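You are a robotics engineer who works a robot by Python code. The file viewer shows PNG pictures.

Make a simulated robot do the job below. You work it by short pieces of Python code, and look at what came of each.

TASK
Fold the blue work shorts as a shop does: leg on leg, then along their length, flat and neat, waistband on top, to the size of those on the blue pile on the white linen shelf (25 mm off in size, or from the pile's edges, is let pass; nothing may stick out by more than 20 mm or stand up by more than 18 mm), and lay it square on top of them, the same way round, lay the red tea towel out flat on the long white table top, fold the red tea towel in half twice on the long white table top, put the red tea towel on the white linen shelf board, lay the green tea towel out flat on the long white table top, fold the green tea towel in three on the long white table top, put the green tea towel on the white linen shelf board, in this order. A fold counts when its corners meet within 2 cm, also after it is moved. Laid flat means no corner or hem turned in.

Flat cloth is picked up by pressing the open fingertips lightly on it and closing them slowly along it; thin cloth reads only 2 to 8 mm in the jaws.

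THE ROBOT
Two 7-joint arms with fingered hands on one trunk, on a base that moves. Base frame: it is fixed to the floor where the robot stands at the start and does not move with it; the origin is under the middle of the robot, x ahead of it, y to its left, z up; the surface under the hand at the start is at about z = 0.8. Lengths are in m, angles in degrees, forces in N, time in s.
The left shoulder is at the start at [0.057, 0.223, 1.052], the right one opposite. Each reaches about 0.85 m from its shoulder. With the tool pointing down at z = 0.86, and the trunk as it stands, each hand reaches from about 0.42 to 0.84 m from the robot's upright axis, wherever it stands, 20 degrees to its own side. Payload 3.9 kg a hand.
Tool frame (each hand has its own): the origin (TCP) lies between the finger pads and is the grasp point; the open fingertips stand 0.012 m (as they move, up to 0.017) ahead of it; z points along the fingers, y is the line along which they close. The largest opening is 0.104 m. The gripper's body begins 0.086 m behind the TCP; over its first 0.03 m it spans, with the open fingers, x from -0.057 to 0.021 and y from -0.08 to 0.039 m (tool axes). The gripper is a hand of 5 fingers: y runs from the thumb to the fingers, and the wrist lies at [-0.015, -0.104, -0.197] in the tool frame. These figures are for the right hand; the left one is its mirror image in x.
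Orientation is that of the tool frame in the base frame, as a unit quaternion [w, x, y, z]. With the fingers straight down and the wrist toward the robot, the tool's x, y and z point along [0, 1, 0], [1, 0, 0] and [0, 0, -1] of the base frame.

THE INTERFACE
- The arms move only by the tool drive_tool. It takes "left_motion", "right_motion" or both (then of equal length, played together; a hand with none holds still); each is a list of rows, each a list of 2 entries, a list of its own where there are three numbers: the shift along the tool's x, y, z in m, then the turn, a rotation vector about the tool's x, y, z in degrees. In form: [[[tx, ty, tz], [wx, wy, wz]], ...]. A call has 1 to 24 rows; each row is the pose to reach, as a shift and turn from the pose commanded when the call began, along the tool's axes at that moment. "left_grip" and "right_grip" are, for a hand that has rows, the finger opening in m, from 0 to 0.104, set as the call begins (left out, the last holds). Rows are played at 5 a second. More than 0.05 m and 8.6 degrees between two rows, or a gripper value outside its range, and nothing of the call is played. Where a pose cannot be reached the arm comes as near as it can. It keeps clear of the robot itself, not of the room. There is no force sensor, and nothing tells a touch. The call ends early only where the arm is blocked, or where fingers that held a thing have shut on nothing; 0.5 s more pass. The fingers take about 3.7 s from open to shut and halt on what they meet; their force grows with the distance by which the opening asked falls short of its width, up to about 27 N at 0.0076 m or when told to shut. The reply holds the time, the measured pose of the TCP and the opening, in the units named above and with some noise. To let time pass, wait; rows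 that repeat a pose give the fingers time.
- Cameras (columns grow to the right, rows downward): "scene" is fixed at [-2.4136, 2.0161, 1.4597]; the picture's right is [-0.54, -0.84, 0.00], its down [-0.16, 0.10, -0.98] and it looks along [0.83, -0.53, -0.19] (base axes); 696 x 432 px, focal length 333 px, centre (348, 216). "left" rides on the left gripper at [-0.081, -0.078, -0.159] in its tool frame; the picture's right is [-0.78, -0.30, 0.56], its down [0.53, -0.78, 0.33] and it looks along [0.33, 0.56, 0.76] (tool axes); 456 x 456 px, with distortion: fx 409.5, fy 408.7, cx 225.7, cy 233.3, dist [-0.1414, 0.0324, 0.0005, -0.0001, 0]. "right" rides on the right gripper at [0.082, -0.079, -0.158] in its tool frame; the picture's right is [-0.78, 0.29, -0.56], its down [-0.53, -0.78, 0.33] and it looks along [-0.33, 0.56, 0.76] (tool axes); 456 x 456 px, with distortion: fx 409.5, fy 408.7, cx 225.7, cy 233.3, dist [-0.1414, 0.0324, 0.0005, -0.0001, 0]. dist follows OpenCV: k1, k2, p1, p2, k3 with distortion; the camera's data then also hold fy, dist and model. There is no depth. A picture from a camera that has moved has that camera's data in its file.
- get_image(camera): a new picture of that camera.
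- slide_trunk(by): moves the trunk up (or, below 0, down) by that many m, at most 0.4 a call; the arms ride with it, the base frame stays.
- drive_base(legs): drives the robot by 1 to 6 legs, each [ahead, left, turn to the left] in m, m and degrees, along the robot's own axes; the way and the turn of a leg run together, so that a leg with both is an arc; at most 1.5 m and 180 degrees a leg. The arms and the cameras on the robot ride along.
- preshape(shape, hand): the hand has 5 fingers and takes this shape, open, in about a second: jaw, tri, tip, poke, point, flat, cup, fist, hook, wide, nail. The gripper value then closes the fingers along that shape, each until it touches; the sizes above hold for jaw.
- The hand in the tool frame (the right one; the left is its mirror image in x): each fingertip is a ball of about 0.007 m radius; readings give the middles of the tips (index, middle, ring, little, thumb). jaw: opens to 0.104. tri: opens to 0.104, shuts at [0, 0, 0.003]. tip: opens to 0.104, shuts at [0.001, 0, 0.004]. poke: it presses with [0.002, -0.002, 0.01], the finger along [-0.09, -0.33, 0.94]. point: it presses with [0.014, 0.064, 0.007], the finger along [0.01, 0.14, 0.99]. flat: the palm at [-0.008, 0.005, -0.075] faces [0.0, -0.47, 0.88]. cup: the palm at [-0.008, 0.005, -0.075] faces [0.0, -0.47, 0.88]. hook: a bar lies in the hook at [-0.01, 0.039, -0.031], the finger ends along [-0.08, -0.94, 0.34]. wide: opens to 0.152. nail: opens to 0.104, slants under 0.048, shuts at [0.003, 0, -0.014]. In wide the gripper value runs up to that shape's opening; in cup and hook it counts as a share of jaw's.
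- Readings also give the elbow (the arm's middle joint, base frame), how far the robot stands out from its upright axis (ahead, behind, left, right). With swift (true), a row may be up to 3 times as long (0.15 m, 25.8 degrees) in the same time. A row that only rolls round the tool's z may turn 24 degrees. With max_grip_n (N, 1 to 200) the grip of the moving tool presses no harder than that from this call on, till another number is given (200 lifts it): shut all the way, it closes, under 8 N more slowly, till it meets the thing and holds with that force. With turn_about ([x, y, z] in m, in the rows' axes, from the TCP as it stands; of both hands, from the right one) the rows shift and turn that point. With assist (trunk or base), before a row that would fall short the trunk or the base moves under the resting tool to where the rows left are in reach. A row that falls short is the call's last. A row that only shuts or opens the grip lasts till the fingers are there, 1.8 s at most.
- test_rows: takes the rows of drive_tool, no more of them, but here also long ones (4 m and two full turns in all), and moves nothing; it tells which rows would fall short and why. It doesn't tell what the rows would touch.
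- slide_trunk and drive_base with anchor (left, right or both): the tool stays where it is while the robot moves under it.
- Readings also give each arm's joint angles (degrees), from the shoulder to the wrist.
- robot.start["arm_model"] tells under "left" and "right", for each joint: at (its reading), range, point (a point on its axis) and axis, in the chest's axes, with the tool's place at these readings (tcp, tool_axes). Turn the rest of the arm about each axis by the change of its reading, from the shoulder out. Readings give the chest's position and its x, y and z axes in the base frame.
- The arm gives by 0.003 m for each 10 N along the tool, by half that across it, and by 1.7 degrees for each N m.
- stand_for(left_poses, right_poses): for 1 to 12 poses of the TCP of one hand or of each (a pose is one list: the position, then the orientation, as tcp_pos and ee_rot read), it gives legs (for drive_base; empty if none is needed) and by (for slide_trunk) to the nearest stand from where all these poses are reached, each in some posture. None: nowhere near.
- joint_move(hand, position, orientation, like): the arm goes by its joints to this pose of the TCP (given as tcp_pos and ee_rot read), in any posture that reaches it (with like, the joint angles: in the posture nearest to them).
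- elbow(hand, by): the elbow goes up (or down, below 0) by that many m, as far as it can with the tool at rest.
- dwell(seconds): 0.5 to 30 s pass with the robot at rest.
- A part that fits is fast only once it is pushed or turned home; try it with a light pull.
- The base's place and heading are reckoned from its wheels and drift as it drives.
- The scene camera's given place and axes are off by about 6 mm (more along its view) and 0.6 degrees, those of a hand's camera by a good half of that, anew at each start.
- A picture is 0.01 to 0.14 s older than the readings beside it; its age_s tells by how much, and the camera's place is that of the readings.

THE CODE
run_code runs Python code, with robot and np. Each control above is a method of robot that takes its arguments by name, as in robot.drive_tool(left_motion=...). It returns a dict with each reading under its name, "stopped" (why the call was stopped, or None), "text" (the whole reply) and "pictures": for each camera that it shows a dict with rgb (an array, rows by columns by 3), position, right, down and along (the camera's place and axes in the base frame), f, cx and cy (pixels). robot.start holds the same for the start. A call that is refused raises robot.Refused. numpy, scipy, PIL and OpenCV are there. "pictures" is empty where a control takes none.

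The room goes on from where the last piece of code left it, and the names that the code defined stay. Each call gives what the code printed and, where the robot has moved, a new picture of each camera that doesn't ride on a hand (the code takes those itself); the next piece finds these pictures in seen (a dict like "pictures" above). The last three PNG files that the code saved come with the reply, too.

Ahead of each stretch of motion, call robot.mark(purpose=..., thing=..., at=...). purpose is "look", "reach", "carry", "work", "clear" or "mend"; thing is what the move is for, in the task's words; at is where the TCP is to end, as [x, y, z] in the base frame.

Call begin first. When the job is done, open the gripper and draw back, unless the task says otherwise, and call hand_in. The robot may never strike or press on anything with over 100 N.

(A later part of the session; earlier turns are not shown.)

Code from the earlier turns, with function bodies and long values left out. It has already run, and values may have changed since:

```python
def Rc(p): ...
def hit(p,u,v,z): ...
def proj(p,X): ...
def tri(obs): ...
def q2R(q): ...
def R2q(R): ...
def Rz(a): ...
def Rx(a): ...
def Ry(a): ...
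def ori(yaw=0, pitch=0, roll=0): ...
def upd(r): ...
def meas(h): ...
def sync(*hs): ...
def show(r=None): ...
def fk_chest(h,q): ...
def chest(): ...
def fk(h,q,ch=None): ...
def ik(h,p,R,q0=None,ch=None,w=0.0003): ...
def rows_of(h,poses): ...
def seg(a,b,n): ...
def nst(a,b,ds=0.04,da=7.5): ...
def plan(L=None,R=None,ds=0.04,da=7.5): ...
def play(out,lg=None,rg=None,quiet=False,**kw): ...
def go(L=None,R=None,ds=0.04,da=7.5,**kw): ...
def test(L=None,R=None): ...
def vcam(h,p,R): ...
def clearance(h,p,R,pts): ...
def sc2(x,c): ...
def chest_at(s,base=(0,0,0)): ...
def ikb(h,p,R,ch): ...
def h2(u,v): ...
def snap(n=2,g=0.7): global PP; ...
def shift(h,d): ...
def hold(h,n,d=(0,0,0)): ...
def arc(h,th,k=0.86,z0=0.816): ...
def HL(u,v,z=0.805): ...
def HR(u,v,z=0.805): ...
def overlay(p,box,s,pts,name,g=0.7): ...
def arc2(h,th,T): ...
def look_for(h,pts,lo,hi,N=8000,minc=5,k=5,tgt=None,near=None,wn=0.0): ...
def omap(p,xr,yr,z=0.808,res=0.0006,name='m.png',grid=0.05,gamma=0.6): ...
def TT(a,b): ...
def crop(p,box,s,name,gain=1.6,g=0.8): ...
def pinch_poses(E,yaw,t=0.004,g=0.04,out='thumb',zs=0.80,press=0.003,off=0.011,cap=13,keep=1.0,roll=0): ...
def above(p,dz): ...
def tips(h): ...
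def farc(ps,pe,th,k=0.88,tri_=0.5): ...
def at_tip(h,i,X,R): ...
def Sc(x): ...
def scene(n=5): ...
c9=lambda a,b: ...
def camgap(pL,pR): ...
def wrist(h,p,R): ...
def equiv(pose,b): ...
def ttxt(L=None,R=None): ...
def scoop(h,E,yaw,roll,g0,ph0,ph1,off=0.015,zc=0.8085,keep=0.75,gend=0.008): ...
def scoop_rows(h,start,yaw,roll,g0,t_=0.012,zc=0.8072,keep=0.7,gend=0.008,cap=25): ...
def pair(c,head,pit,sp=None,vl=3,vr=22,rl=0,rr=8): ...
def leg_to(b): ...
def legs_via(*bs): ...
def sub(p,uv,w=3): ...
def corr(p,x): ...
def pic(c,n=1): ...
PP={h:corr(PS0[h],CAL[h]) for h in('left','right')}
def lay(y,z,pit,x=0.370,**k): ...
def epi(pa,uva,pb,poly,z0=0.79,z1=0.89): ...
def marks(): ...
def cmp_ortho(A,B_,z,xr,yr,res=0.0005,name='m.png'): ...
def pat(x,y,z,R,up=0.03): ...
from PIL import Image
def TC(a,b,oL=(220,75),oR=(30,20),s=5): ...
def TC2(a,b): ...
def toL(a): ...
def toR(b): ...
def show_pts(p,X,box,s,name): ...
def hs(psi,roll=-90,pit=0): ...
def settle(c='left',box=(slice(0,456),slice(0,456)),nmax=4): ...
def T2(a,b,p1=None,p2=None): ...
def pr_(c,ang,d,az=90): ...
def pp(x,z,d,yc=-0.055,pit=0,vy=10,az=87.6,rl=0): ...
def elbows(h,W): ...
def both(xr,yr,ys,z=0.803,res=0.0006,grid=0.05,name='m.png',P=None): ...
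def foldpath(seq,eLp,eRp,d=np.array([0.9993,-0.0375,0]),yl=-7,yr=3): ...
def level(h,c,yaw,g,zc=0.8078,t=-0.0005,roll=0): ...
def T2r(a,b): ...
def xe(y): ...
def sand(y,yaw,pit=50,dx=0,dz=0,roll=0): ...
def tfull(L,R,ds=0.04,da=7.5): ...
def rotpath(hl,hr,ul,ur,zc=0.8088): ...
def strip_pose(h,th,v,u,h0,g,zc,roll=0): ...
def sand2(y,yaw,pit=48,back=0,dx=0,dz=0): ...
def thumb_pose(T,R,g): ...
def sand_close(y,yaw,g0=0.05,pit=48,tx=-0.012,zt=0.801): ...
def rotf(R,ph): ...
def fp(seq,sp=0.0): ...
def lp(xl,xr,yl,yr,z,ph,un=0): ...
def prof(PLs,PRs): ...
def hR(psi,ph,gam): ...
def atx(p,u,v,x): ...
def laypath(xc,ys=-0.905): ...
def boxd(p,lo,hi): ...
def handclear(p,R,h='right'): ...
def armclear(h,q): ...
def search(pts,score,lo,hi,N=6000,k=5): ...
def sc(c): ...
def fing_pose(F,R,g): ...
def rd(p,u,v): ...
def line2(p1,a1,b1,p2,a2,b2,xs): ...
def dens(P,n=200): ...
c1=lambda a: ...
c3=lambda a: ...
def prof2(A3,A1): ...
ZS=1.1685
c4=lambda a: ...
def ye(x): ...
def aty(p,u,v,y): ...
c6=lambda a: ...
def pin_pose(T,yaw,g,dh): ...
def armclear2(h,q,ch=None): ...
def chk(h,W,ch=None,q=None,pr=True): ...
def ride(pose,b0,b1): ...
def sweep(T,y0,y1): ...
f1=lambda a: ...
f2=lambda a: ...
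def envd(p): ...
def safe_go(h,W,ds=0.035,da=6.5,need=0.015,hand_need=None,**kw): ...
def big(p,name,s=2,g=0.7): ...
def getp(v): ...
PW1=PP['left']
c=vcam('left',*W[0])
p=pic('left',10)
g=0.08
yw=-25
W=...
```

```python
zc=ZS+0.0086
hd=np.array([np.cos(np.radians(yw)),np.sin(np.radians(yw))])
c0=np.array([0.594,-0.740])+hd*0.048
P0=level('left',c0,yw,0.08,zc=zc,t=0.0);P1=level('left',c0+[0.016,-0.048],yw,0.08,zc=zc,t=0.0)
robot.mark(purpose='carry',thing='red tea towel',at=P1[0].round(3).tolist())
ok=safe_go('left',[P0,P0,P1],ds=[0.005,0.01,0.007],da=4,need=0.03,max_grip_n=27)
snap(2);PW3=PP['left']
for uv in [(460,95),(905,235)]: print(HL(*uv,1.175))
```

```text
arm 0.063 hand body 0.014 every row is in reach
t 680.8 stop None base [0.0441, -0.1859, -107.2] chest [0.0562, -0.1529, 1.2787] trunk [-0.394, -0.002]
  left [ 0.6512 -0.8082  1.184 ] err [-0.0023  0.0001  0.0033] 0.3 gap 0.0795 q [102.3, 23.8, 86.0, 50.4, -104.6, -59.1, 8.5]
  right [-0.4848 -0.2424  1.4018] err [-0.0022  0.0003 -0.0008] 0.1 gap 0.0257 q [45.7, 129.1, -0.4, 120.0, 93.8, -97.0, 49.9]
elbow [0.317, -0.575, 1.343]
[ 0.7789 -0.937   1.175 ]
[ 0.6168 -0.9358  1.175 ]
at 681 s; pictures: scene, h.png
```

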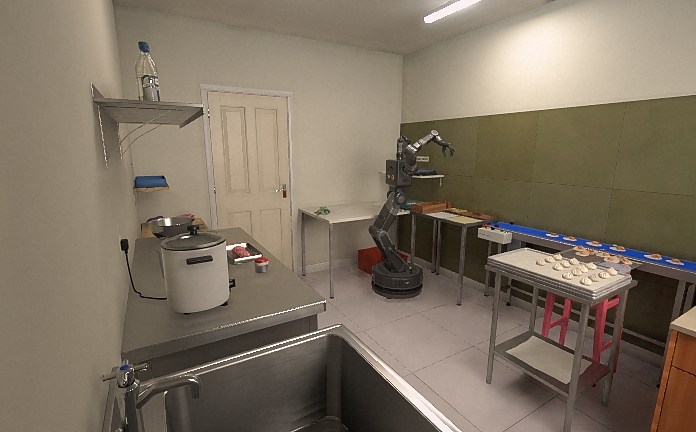

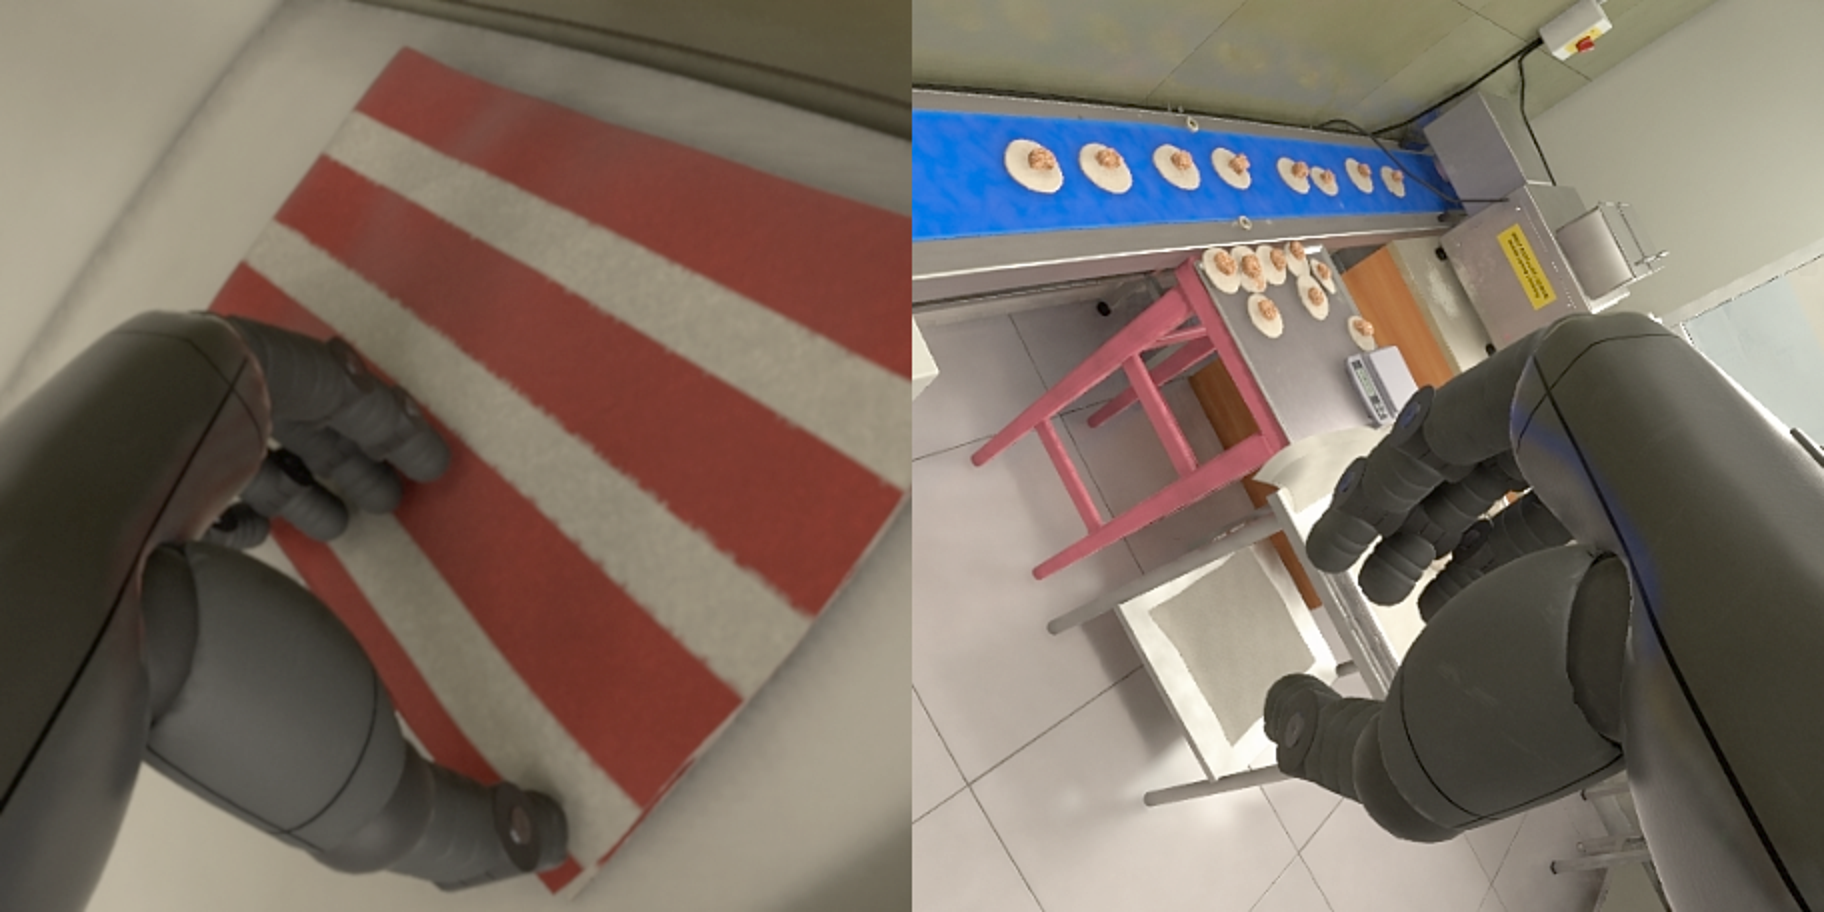

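```python
P2=level('left',c0+[0.017,-0.061],yw-1,0.08,zc=zc,t=0.0)
ok=safe_go('left',[P2],ds=0.007,da=4,need=0.03,max_grip_n=27,quiet=True)
robot.mark(purpose='clear',thing='red tea towel',at=[0.63,-0.70,1.26])
W=[above(P2,0.025),(np.array([0.635,-0.715,1.245]),ori(-80,22,0))]
ok=safe_go('left',W,ds=[0.0125,0.03],da=7,need=0.03)
snap(8);PW4=PP['left']
omap(PP['left'],(0.54,0.76),(-0.98,-0.74),z=1.173,res=0.00025,name='m.png',grid=0.02)
```

```text
arm 0.064 hand body 0.033 every row is in reach
elbow [0.332, -0.573, 1.339]
arm 0.069 hand body 0.038 every row is in reach
t 684.9 stop None base [0.0441, -0.1859, -107.2] chest [0.0574, -0.1539, 1.2793] trunk [-0.394, -0.002]
  left [ 0.6338 -0.7168  1.2444] err [-0.0012 -0.0018 -0.0006] 0.1 gap 0.0783 q [136.7, 23.0, 98.5, 90.2, -71.1, -64.2, -102.0]
  right [-0.4835 -0.2436  1.4023] err [-0.0009 -0.0009 -0.0003] 0.0 gap 0.0257 q [45.7, 129.1, -0.5, 120.1, 93.8, -97.0, 50.0]
elbow [0.338, -0.497, 1.492]
at 685 s; pictures: scene, h.png, m.png
```

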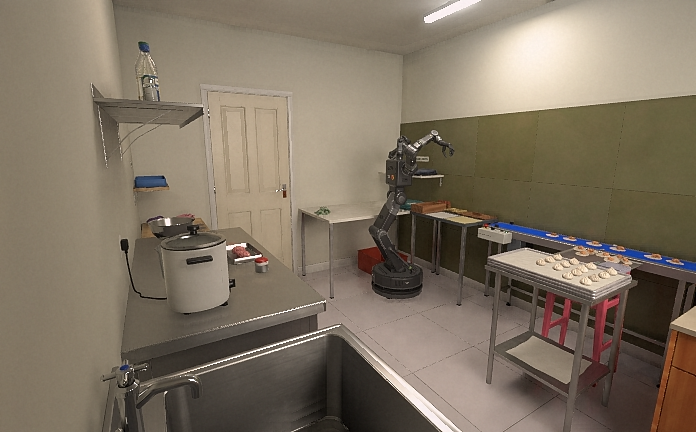

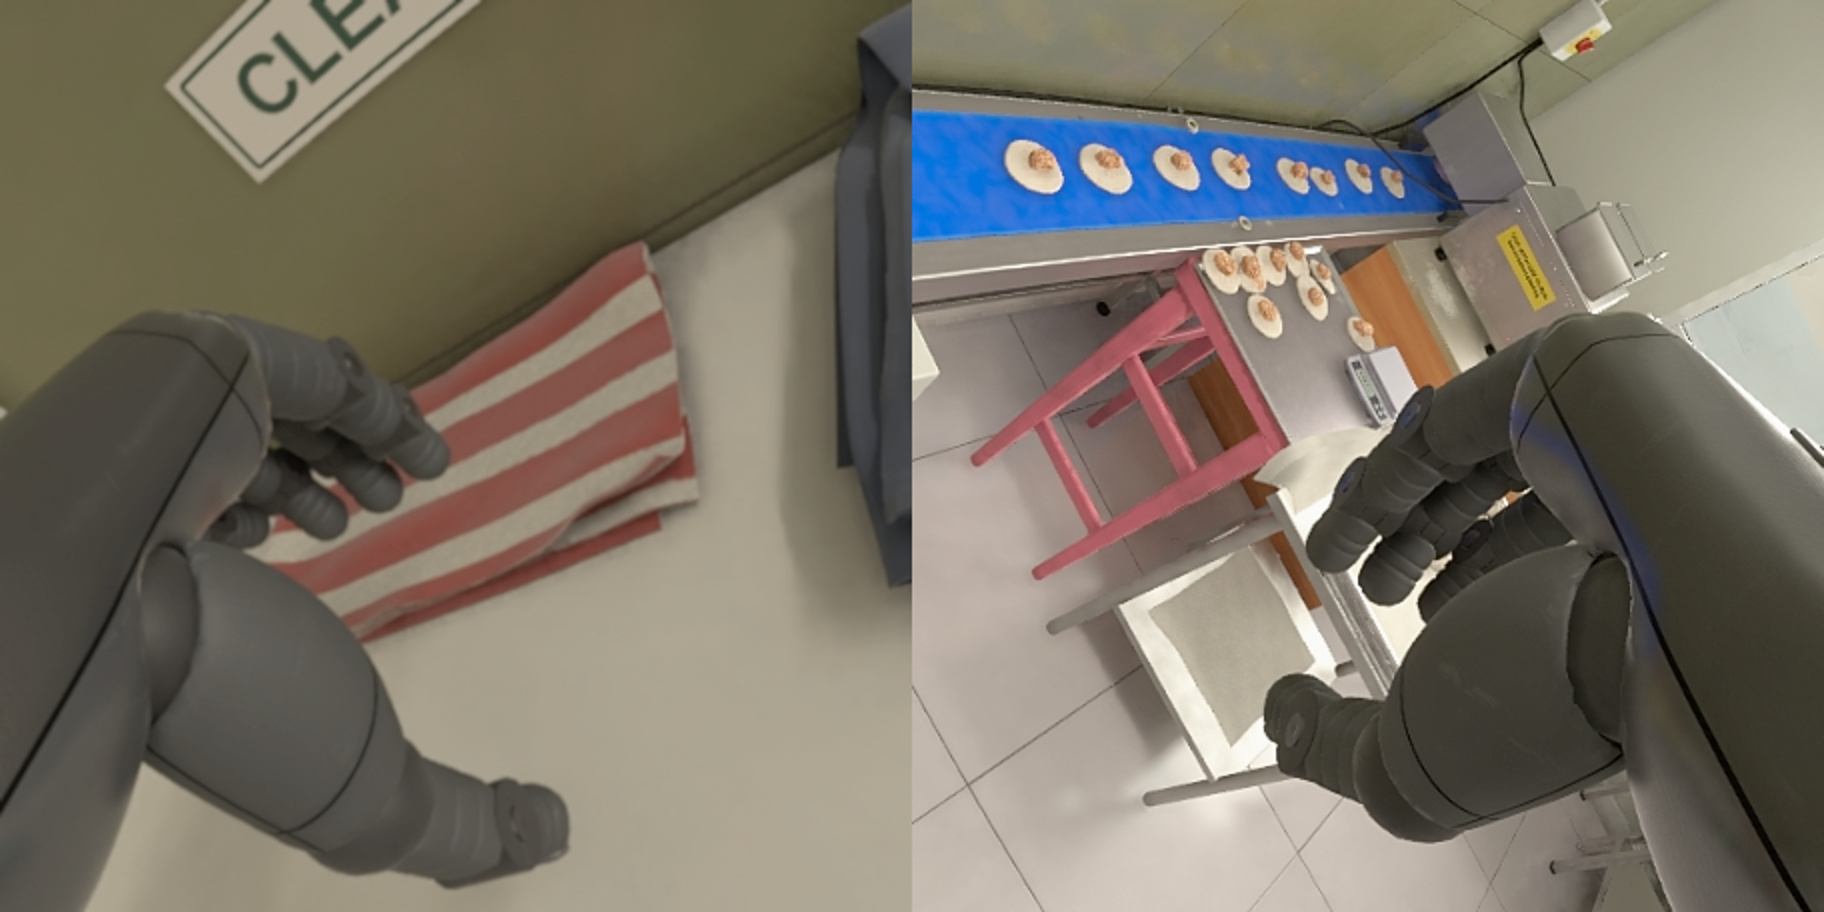

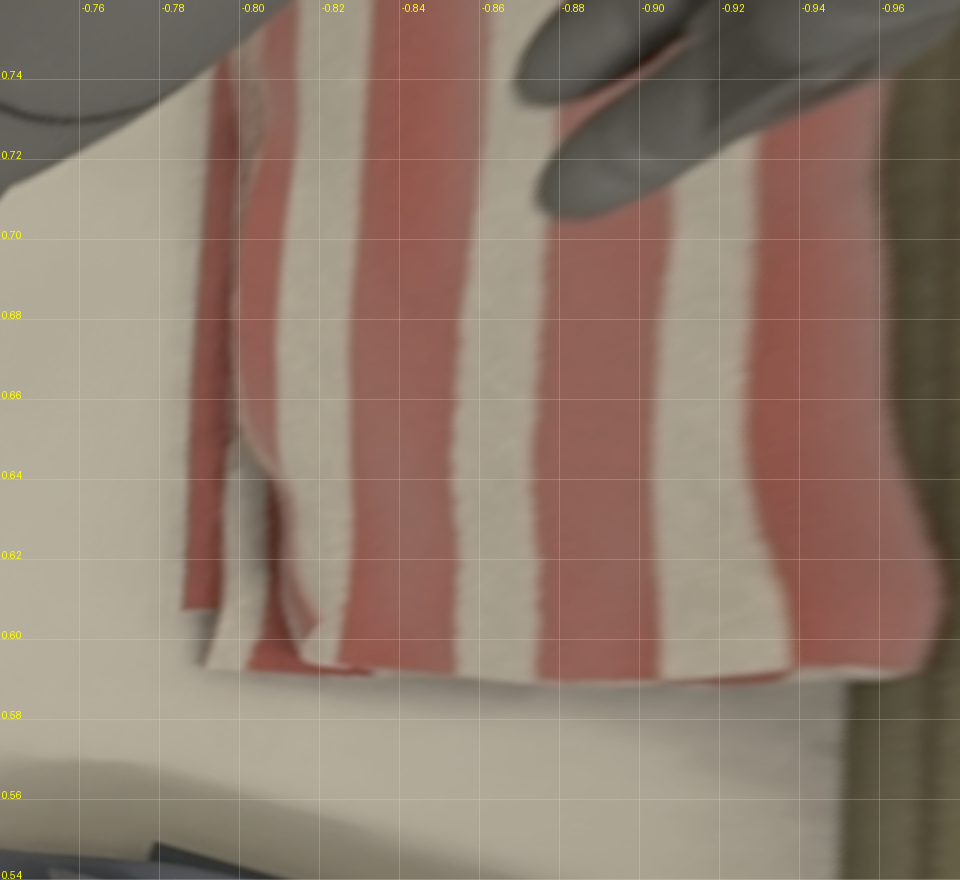

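```python
p=pic('left',10);PW4=p
crop(p,(260,180,380,300),9,'a.png',gain=1.6)
crop(PW3,(230,340,370,456),8,'b.png',gain=1.8)
print(np.round(p['position'],3))
for z in (1.175,1.18,1.185,1.19): print(z,HL(672,456,z),HL(698,498,z),HL(661,528,z-0.005))
```

```text
[ 0.53  -0.601  1.359]
1.175 [ 0.5985 -0.8134  1.175 ] [ 0.5926 -0.7893  1.175 ] [ 0.6089 -0.7888  1.17  ]
1.18 [ 0.5966 -0.8076  1.18  ] [ 0.5909 -0.7842  1.18  ] [ 0.6068 -0.7838  1.175 ]
1.185 [ 0.5947 -0.8018  1.185 ] [ 0.5891 -0.7791  1.185 ] [ 0.6047 -0.7789  1.18  ]
1.19 [ 0.5929 -0.7961  1.19  ] [ 0.5874 -0.774   1.19  ] [ 0.6026 -0.7739  1.185 ]
at 685 s; pictures: a.png, b.png
```

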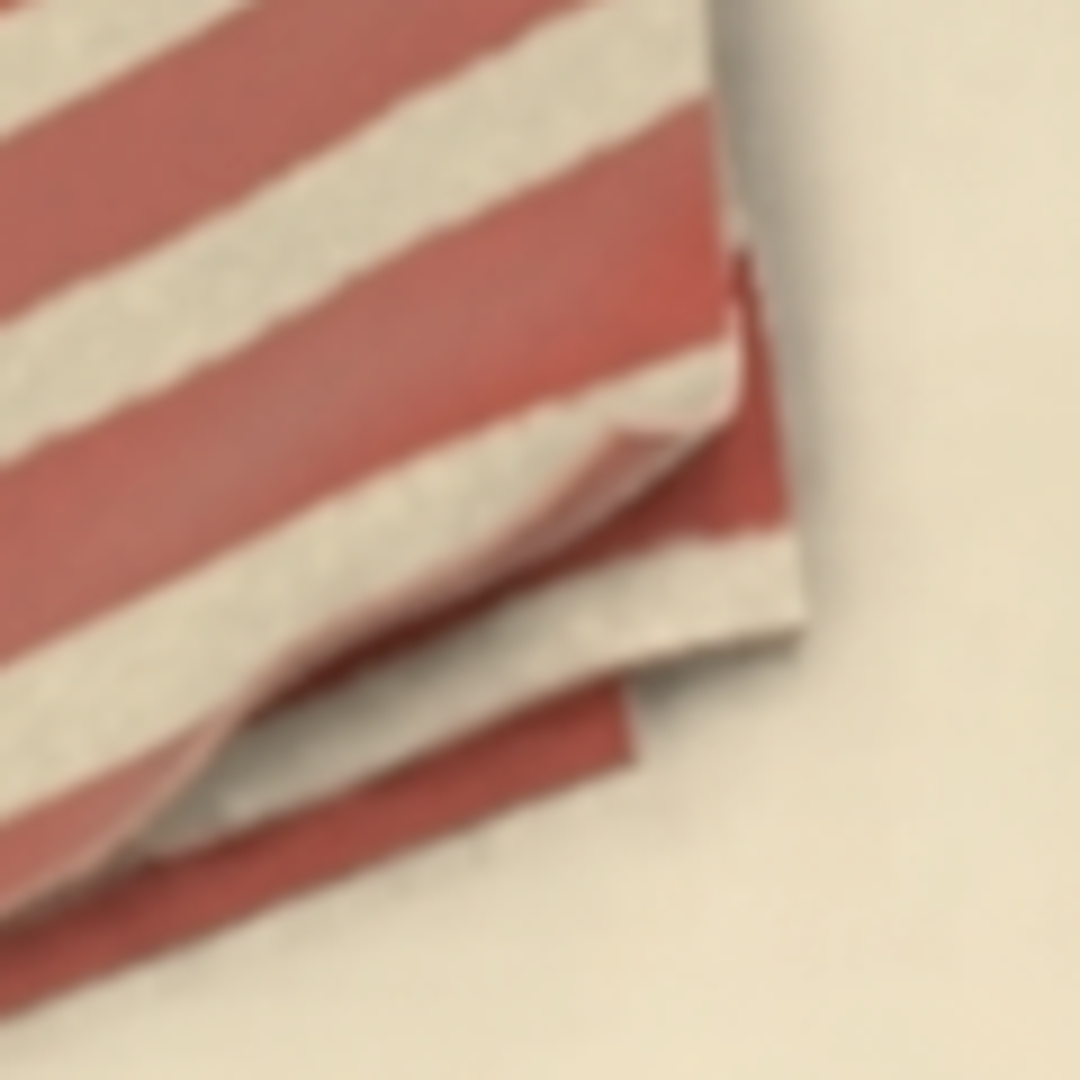

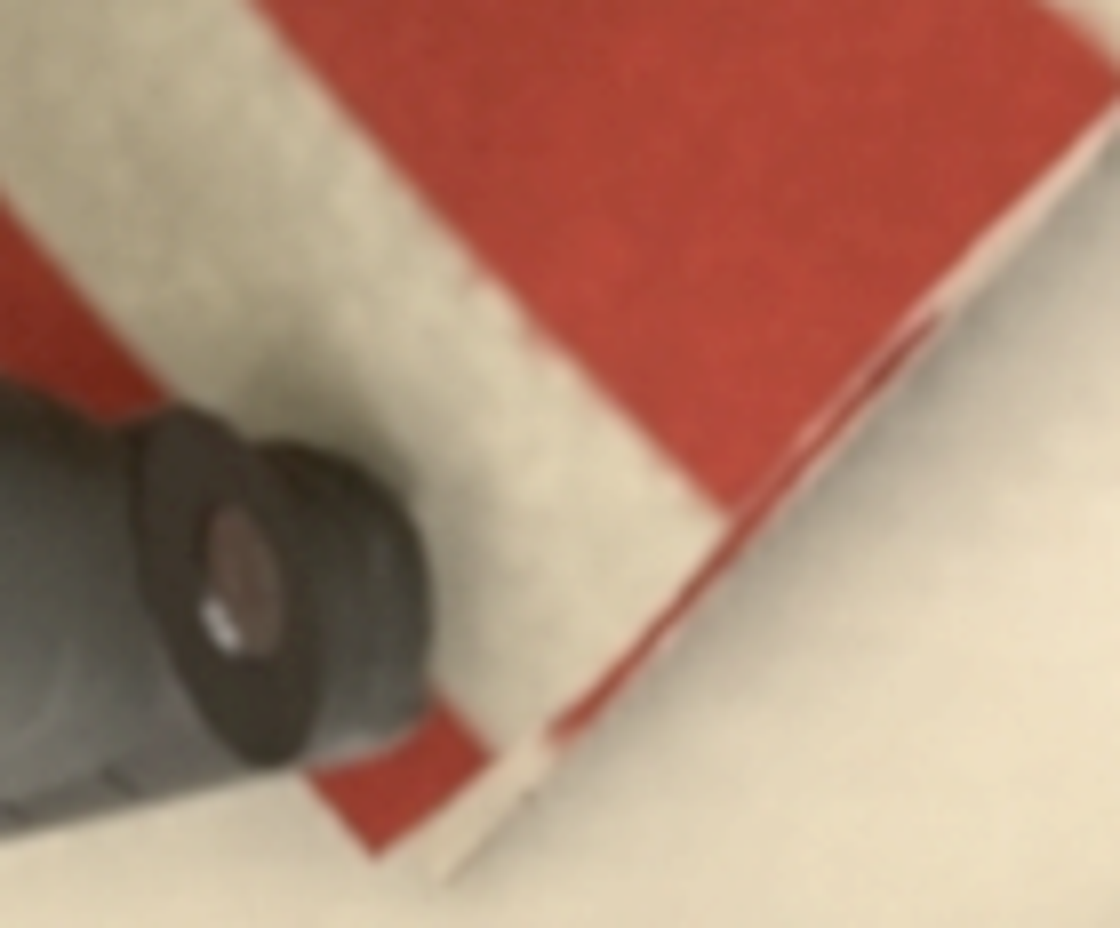

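```python
W=[(np.array([0.64,-0.665,1.24]),ori(-112,42,0))]
c=vcam('left',*W[0]);print(np.round(c['position'],3),proj(c,np.array([[0.597,-0.795,1.18],[0.595,-0.95,1.175],[0.70,-0.79,1.175]]))*2)
print(clearance('left',*W[0],np.array([[0.597,-0.795,1.18],[0.61,-0.79,1.17]])))
chk('left',W);print(tfull(W,None))
```

```text
[ 0.626 -0.481  1.305] [[578.81975855 557.57299184]
 [507.7656103  500.46463762]
 [391.52928665 730.24426695]]
70.30079
[ 0.64  -0.665  1.24 ] [ 150.   47.   98.   75.  -78.  -97. -124.] 0.0 elbow [ 0.469 -0.434  1.459] arm 0.155 hand 0.041
every row is in reach
at 685 s; pictures: scene
```

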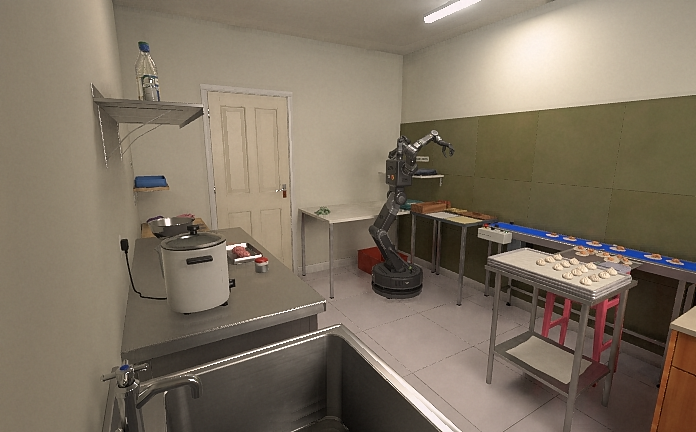

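```python
ok=safe_go('left',W,ds=0.03,da=7,need=0.03)
PW5=pic('left',12);PP['left']=PW5
Image.fromarray(big(PW5,'')).save('b.png')
crop(PW5,(230,220,330,320),10,'a.png',gain=1.6)
```

```text
arm 0.154 hand body 0.068 every row is in reach
t 687.1 stop None base [0.0441, -0.1859, -107.2] chest [0.0586, -0.153, 1.2787] trunk [-0.394, -0.002]
  left [ 0.6401 -0.667   1.2391] err [ 0.0001 -0.002  -0.0009] 0.2 gap 0.0783 q [149.3, 46.5, 97.8, 75.7, -78.0, -96.7, -124.0]
  right [-0.4823 -0.2429  1.4027] err [ 0.0003 -0.0002  0.0001] 0.0 gap 0.0257 q [45.6, 129.1, -0.3, 120.0, 93.8, -97.0, 50.0]
elbow [0.466, -0.438, 1.46]
at 687 s; pictures: scene, b.png, a.png
```

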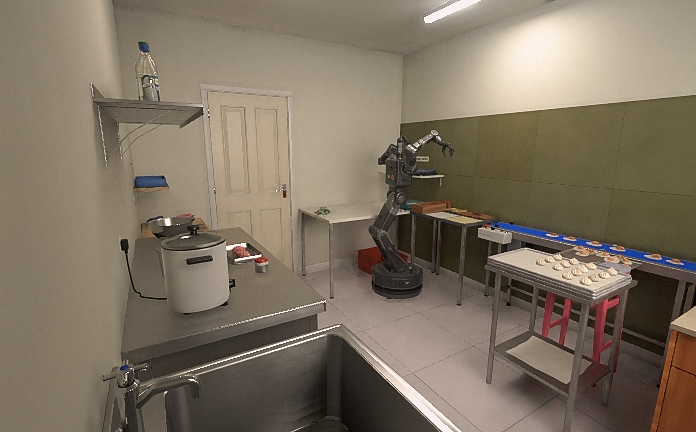

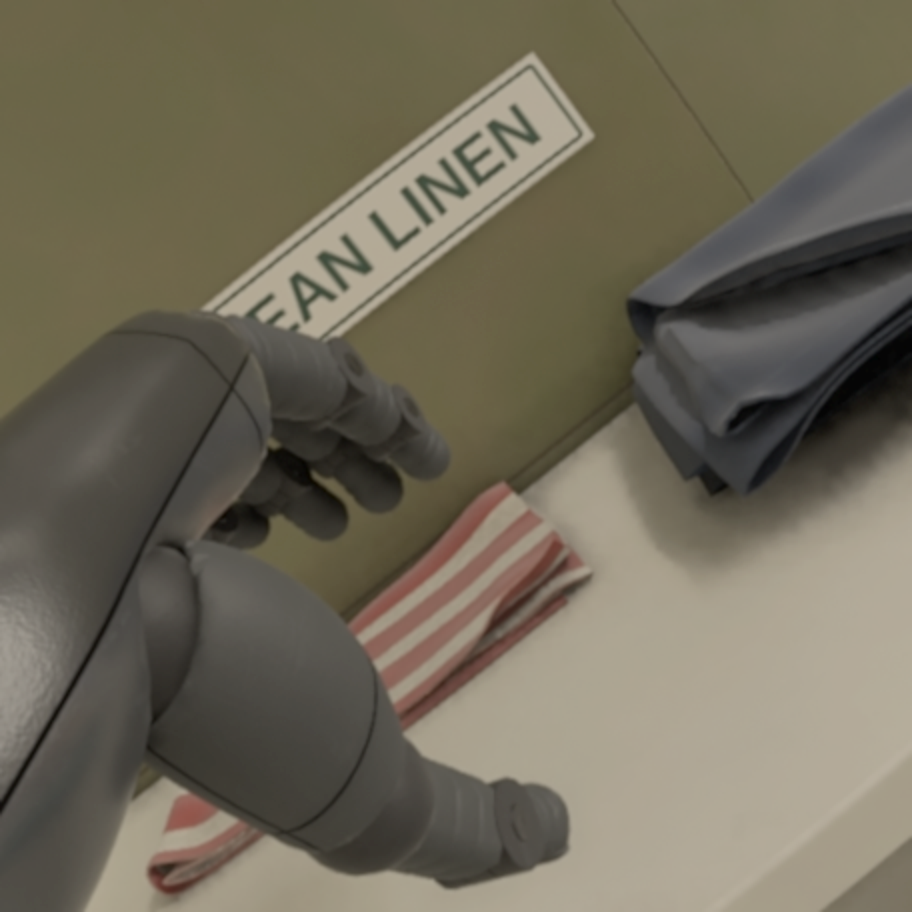

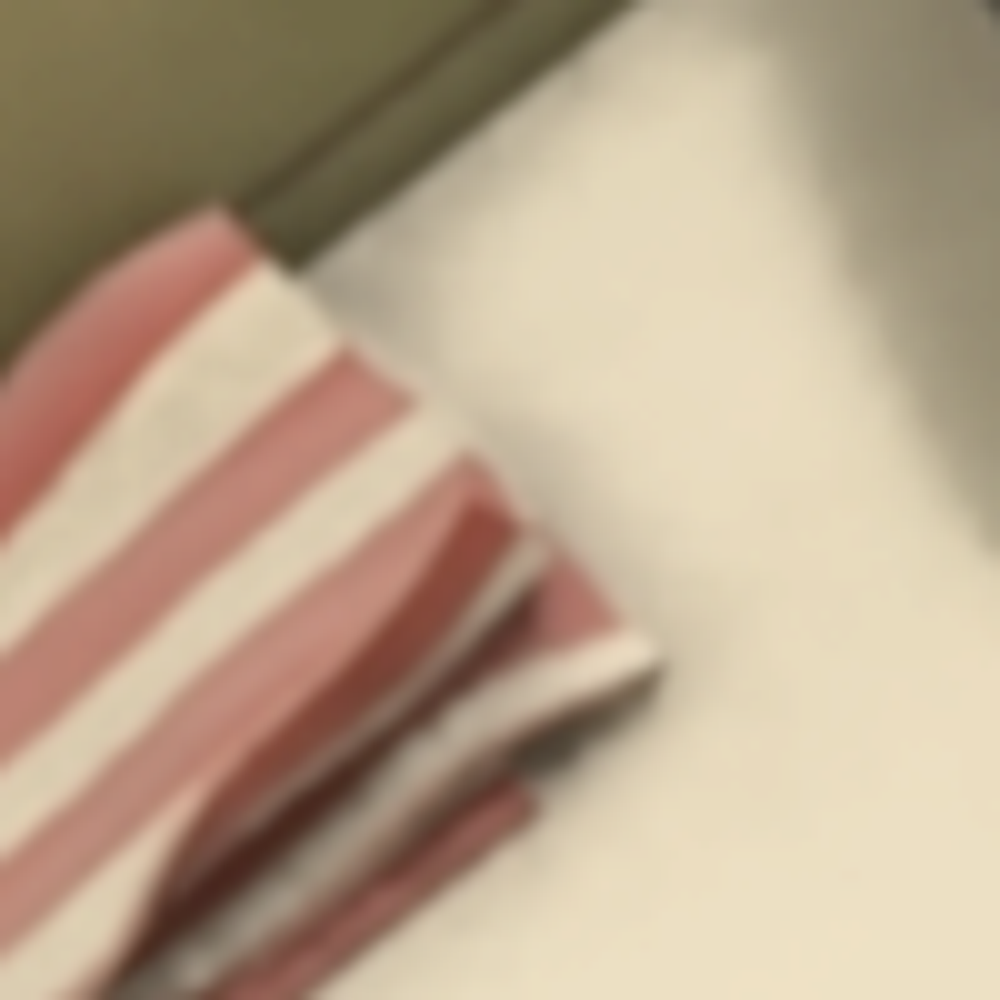

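```python
def cp(box,s,u,v): return (box[0]+u/s-0.5,box[1]+v/s-0.5)
A=dict(c4=((612,425),(470,490)),c3=((808,628),(668,660)),c2=((800,655),(660,700)),c1=((638,765),(542,812)))
X={}
for k,(a,b) in A.items():
    X[k],e=tri([(PW4,*cp((260,180),9,*a)),(PW5,*cp((230,220),10,*b))]);print(k,X[k].round(4),e)
for a in X:
    print(a,[round(float(np.linalg.norm(X[a]-X[b])),4) for b in X],[round(float(np.linalg.norm((X[a]-X[b])[:2])),4) for b in X])
```

```text
c4 [ 0.5978 -0.7997  1.1904] [0.0003, 0.0003]
c3 [ 0.5939 -0.7935  1.1704] [0.0001, 0.0001]
c2 [ 0.5962 -0.7944  1.1676] [0.0003, 0.0003]
c1 [ 0.6096 -0.7896  1.1688] [0.0003, 0.0003]
c4 [0.0, 0.0213, 0.0235, 0.0267] [0.0, 0.0073, 0.0056, 0.0156]
c3 [0.0213, 0.0, 0.0037, 0.0162] [0.0073, 0.0, 0.0024, 0.0162]
c2 [0.0235, 0.0037, 0.0, 0.0143] [0.0056, 0.0024, 0.0, 0.0143]
c1 [0.0267, 0.0162, 0.0143, 0.0] [0.0156, 0.0162, 0.0143, 0.0]
at 687 s; pictures: none, as the robot has not moved
```

```python
robot.mark(purpose='mend',thing='red tea towel',at=[0.60,-0.82,1.18])
g=0.032;yw=-85
W=[pin_pose((0.602,-0.80,1.228),yw,g,0.016),pin_pose((0.602,-0.832,1.212),yw,g,0.014),pin_pose((0.602,-0.832,1.189),yw,g,0.012),pin_pose((0.601,-0.812,1.184),yw,g,0.012),pin_pose((0.600,-0.795,1.181),yw,g,0.012),pin_pose((0.600,-0.795,1.175),yw,g,0.012)]
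chk('left',W)
ok=safe_go('left',W,ds=[0.028,0.02,0.012,0.008,0.006,0.004],da=6,lg=g,need=0.03,max_grip_n=27)
snap(3);print(tips('left'))
```

```text
[ 0.604 -0.821  1.239] [125.  24. 104.  71. -70. -61. -88.] 0.0 elbow [ 0.333 -0.531  1.443] arm 0.114 hand 0.035
[ 0.604 -0.854  1.223] [120.  27. 105.  61. -72. -58. -80.] 0.0 elbow [ 0.345 -0.541  1.417] arm 0.101 hand 0.031
[ 0.604 -0.854  1.199] [117.  28. 106.  59. -73. -58. -79.] 0.0 elbow [ 0.349 -0.547  1.402] arm 0.084 hand 0.008
[ 0.603 -0.834  1.194] [119.  26. 106.  66. -72. -59. -84.] 0.0 elbow [ 0.339 -0.545  1.413] arm 0.082 hand 0.003
[ 0.602 -0.817  1.191] [120.  25. 106.  71. -71. -60. -88.] 0.0 elbow [ 0.334 -0.543  1.419] arm 0.079 hand 0.0
[ 0.602 -0.817  1.185] [120.  25. 107.  71. -70. -60. -88.] 0.0 elbow [ 0.334 -0.543  1.419] arm 0.074 hand -0.006
arm 0.074 hand body 0.012 every row is in reach
t 691.2 stop None base [0.0441, -0.1859, -107.2] chest [0.0564, -0.153, 1.2793] trunk [-0.394, -0.002]
  left [ 0.5994 -0.8187  1.1892] err [-0.0025 -0.0016  0.0047] 0.1 gap 0.032 q [124.0, 26.0, 109.9, 71.1, -75.2, -56.5, -89.1]
  right [-0.4846 -0.2425  1.4018] err [-0.002   0.0002 -0.0008] 0.1 gap 0.0257 q [45.8, 129.1, -0.5, 120.1, 93.7, -97.0, 50.0]
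elbow [0.34, -0.537, 1.434]
[[ 0.5957 -0.8426  1.1922]
 [ 0.6135 -0.8416  1.1917]
 [ 0.6292 -0.84    1.1954]
 [ 0.6432 -0.8364  1.2083]
 [ 0.5985 -0.8005  1.1812]]
at 691 s; pictures: scene, h.png
```

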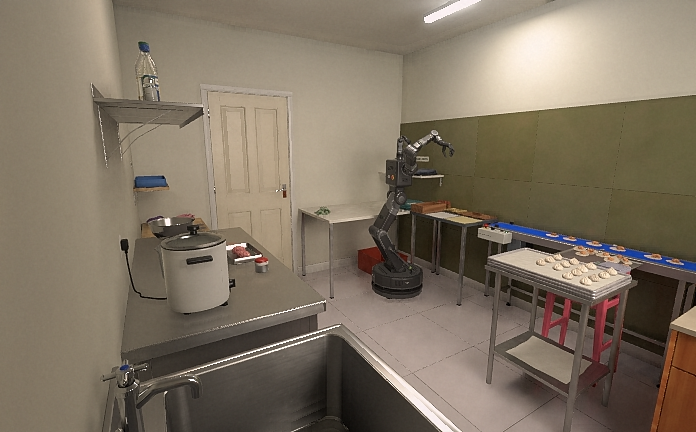

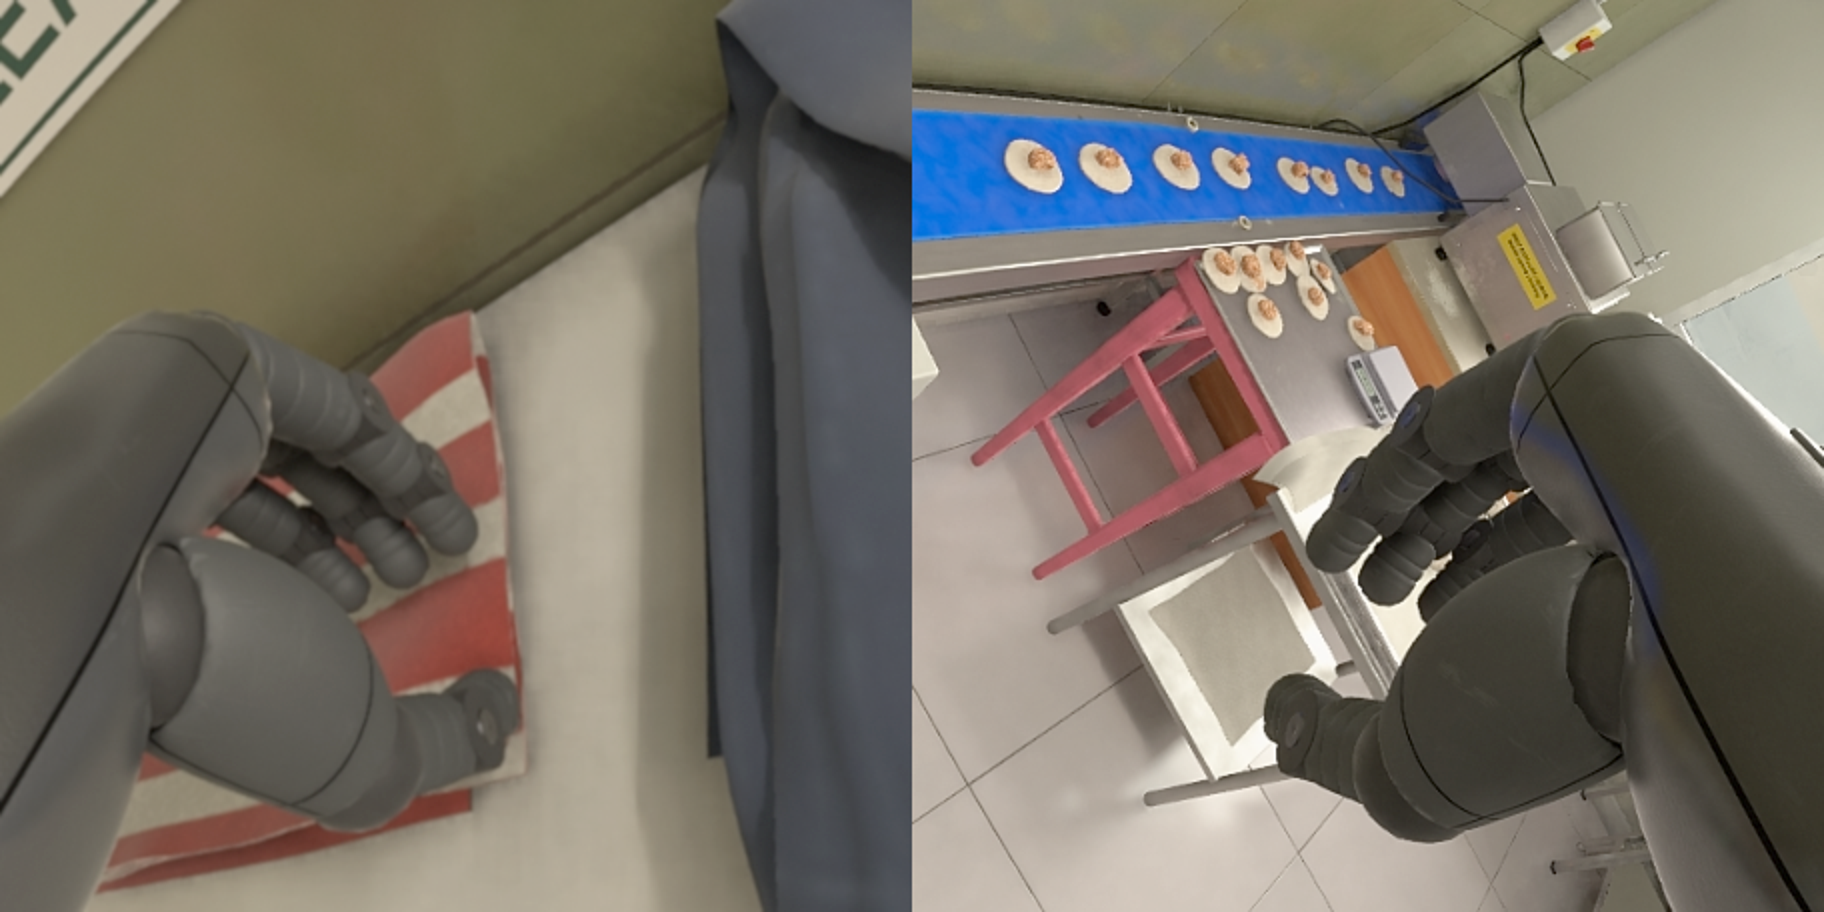

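```python
r=robot.dwell(seconds=15);upd(r)
W=[pin_pose((0.600,-0.793,1.195),yw,g,0.012),pin_pose((0.625,-0.765,1.215),yw,g,0.016)]
ok=safe_go('left',W,ds=[0.01,0.02],da=6,need=0.03,max_grip_n=27)
PW6=pic('left',10);PP['left']=PW6
Image.fromarray(big(PW6,'')).save('b.png')
u,v=proj(PW6,np.array([[0.598,-0.797,1.18]]))[0];box=(int(u)-50,int(v)-50,int(u)+50,int(v)+50);print(box,np.round(PW6['position'],3))
crop(PW6,box,10,'a.png',gain=1.6)
print({k:((proj(PW6,X[k][None])[0]-box[:2]+0.5)*10).round() for k in X})
```

```text
arm 0.079 hand body 0.013 every row is in reach
t 708.0 stop None base [0.0441, -0.1859, -107.2] chest [0.0577, -0.154, 1.2785] trunk [-0.394, -0.002]
  left [ 0.626  -0.7888  1.2264] err [-0.0009 -0.0026 -0.0001] 0.3 gap 0.034 q [131.3, 27.6, 106.1, 75.0, -73.9, -60.1, -95.3]
  right [-0.4832 -0.2436  1.4025] err [-0.0006 -0.0009 -0.0001] 0.0 gap 0.0257 q [45.6, 129.1, -0.3, 119.9, 93.8, -97.0, 49.9]
elbow [0.355, -0.514, 1.461]
(270, 266, 370, 366) [ 0.533 -0.666  1.343]
{'c4': array([403., 373.]), 'c3': array([679., 622.]), 'c2': array([663., 650.]), 'c1': array([448., 812.])}
at 708 s; pictures: scene, b.png, a.png
```

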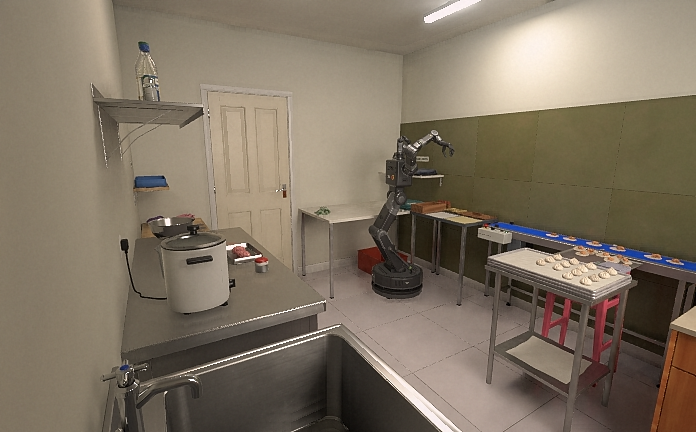

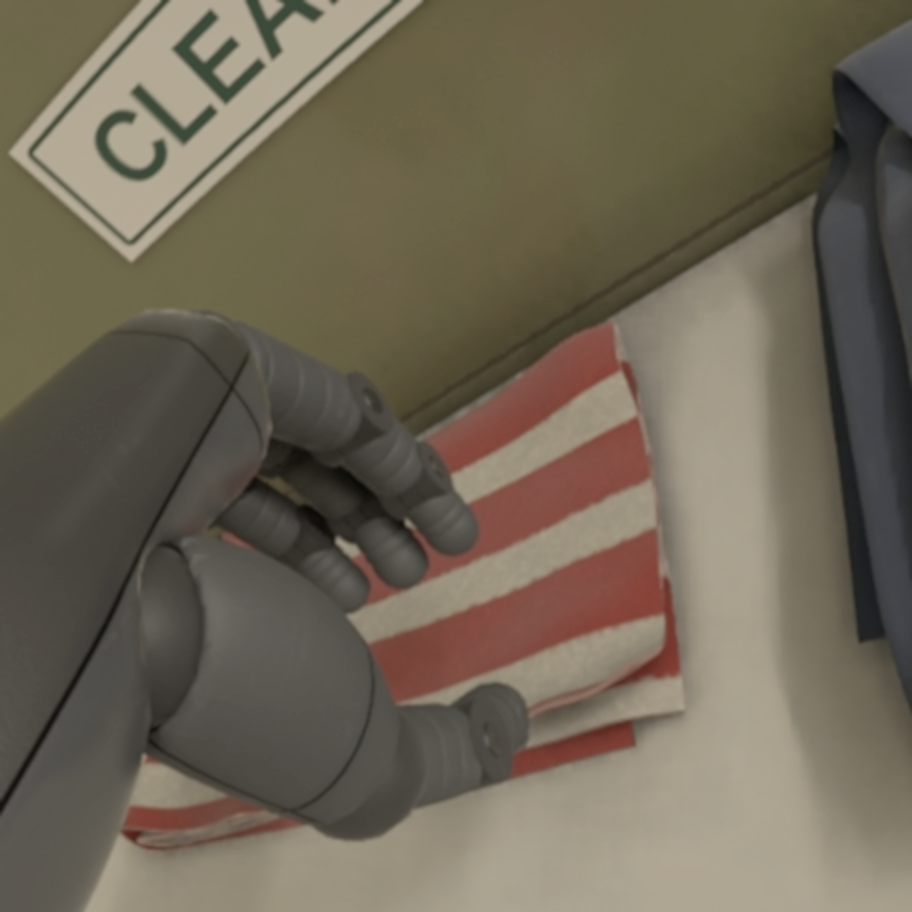

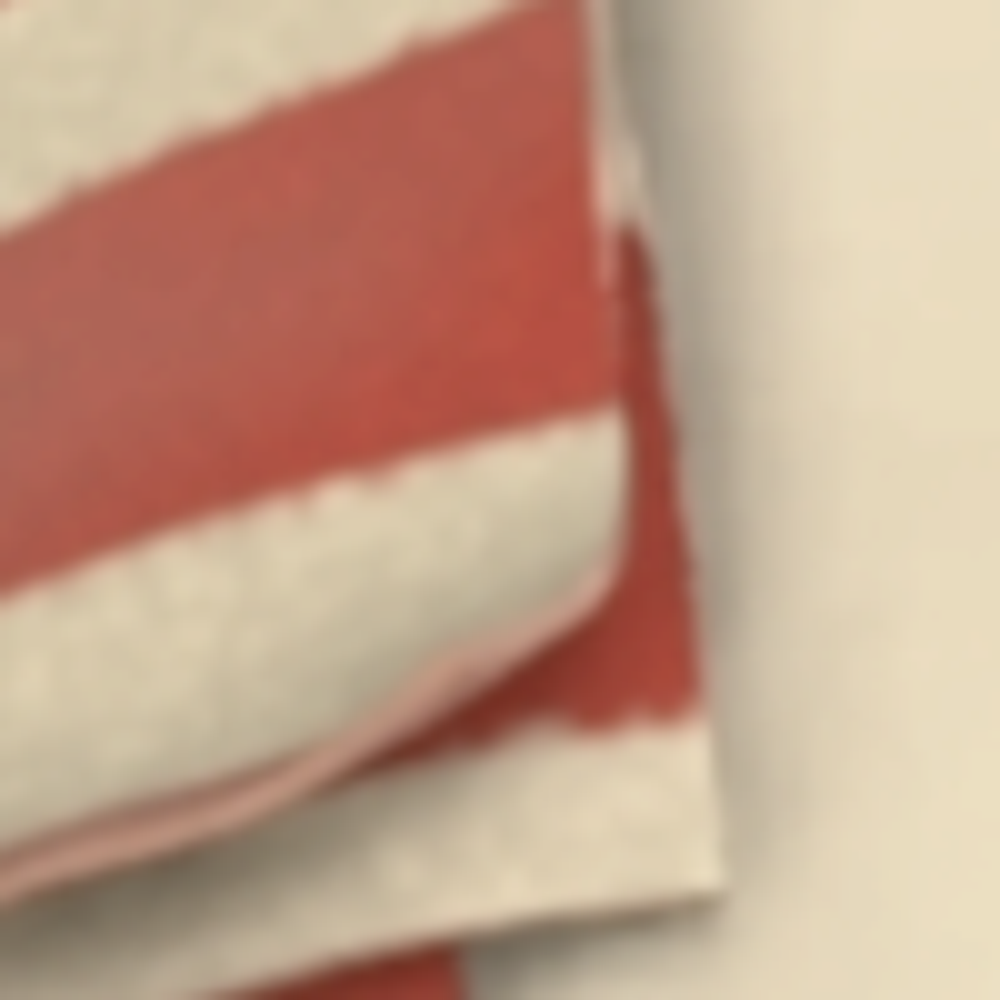

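```python
for nm,uv,z in [('c3',(722,890),1.170),('c4',(455,655),1.190),('c4',(455,655),1.186)]:
    print(nm,hit(PW6,*cp(box,10,*uv),z).round(4))
print('c1',HL(634,744,1.169),'rear',HL(613,322,1.185),'right hem',HL(140,847,1.17))
```

```text
c3 [ 0.5953 -0.7779  1.17  ]
c4 [ 0.5983 -0.7827  1.19  ]
c4 [ 0.6    -0.7857  1.186 ]
c1 [ 0.6108 -0.7749  1.169 ] rear [ 0.5786 -0.9277  1.185 ] right hem [ 0.8302 -0.8083  1.17  ]
at 708 s; pictures: none, as the robot has not moved
```

```python
g=0.04;yw=-88;zc=ZS+0.0084
hd=np.array([np.cos(np.radians(yw)),np.sin(np.radians(yw))])
T0=np.array([0.605,-0.782])
def lv(T,g,zc=zc): return level('left',T+hd*(g/2+0.008),yw,g,zc=zc,t=0.0)
W=[pin_pose((0.606,-0.803,1.212),yw,g,0.012),pin_pose((0.606,-0.802,1.197),yw,g,0.010),pin_pose((0.605,-0.794,1.188),yw,g,0.008),pin_pose((0.605,-0.782,1.1835),yw,g,0.006),lv(T0,g)]
ok=safe_go('left',W,ds=[0.02,0.012,0.007,0.007,0.004],da=6,lg=g,need=0.03,max_grip_n=27)
PA=pic('left',3)
if ok:
    r=play({'left':[lv(T0+hd*0.0055,g-0.0055),lv(T0+hd*0.011,g-0.011)]},lg=g-0.011,max_grip_n=27)
PBb=pic('left',3);print(tips('left'))
crop(PA,(170,230,330,420),5,'a.png');crop(PBb,(170,230,330,420),5,'b.png')
```

```text
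arm 0.098 hand body 0.022 every row is in reach
t 710.9 stop None base [0.0442, -0.1859, -107.2] chest [0.0569, -0.1534, 1.2794] trunk [-0.394, -0.002]
  left [ 0.6039 -0.8129  1.1845] err [-0.0021 -0.0029  0.004 ] 0.1 gap 0.0405 q [117.7, 30.0, 104.0, 53.8, -90.4, -66.1, -69.2]
  right [-0.4841 -0.243   1.402 ] err [-0.0015 -0.0003 -0.0006] 0.1 gap 0.0257 q [45.8, 129.0, -0.5, 120.1, 93.8, -97.0, 50.0]
elbow [0.358, -0.546, 1.403]
t 712.0 stop None base [0.0441, -0.1859, -107.2] chest [0.0572, -0.1542, 1.2793] trunk [-0.394, -0.002]
  left [ 0.6046 -0.8188  1.1828] err [-0.0016 -0.0033  0.0023] 0.3 gap 0.0235 q [117.3, 30.6, 104.4, 52.5, -90.0, -65.8, -68.8]
  right [-0.4837 -0.2438  1.4022] err [-0.0011 -0.0011 -0.0004] 0.0 gap 0.0257 q [45.7, 129.1, -0.4, 120.1, 93.8, -97.0, 50.0]
[[ 0.5996 -0.8327  1.1815]
 [ 0.6163 -0.8348  1.1819]
 [ 0.6324 -0.8348  1.1822]
 [ 0.6477 -0.8358  1.196 ]
 [ 0.604  -0.816   1.1864]]
at 713 s; pictures: scene, a.png, b.png
```

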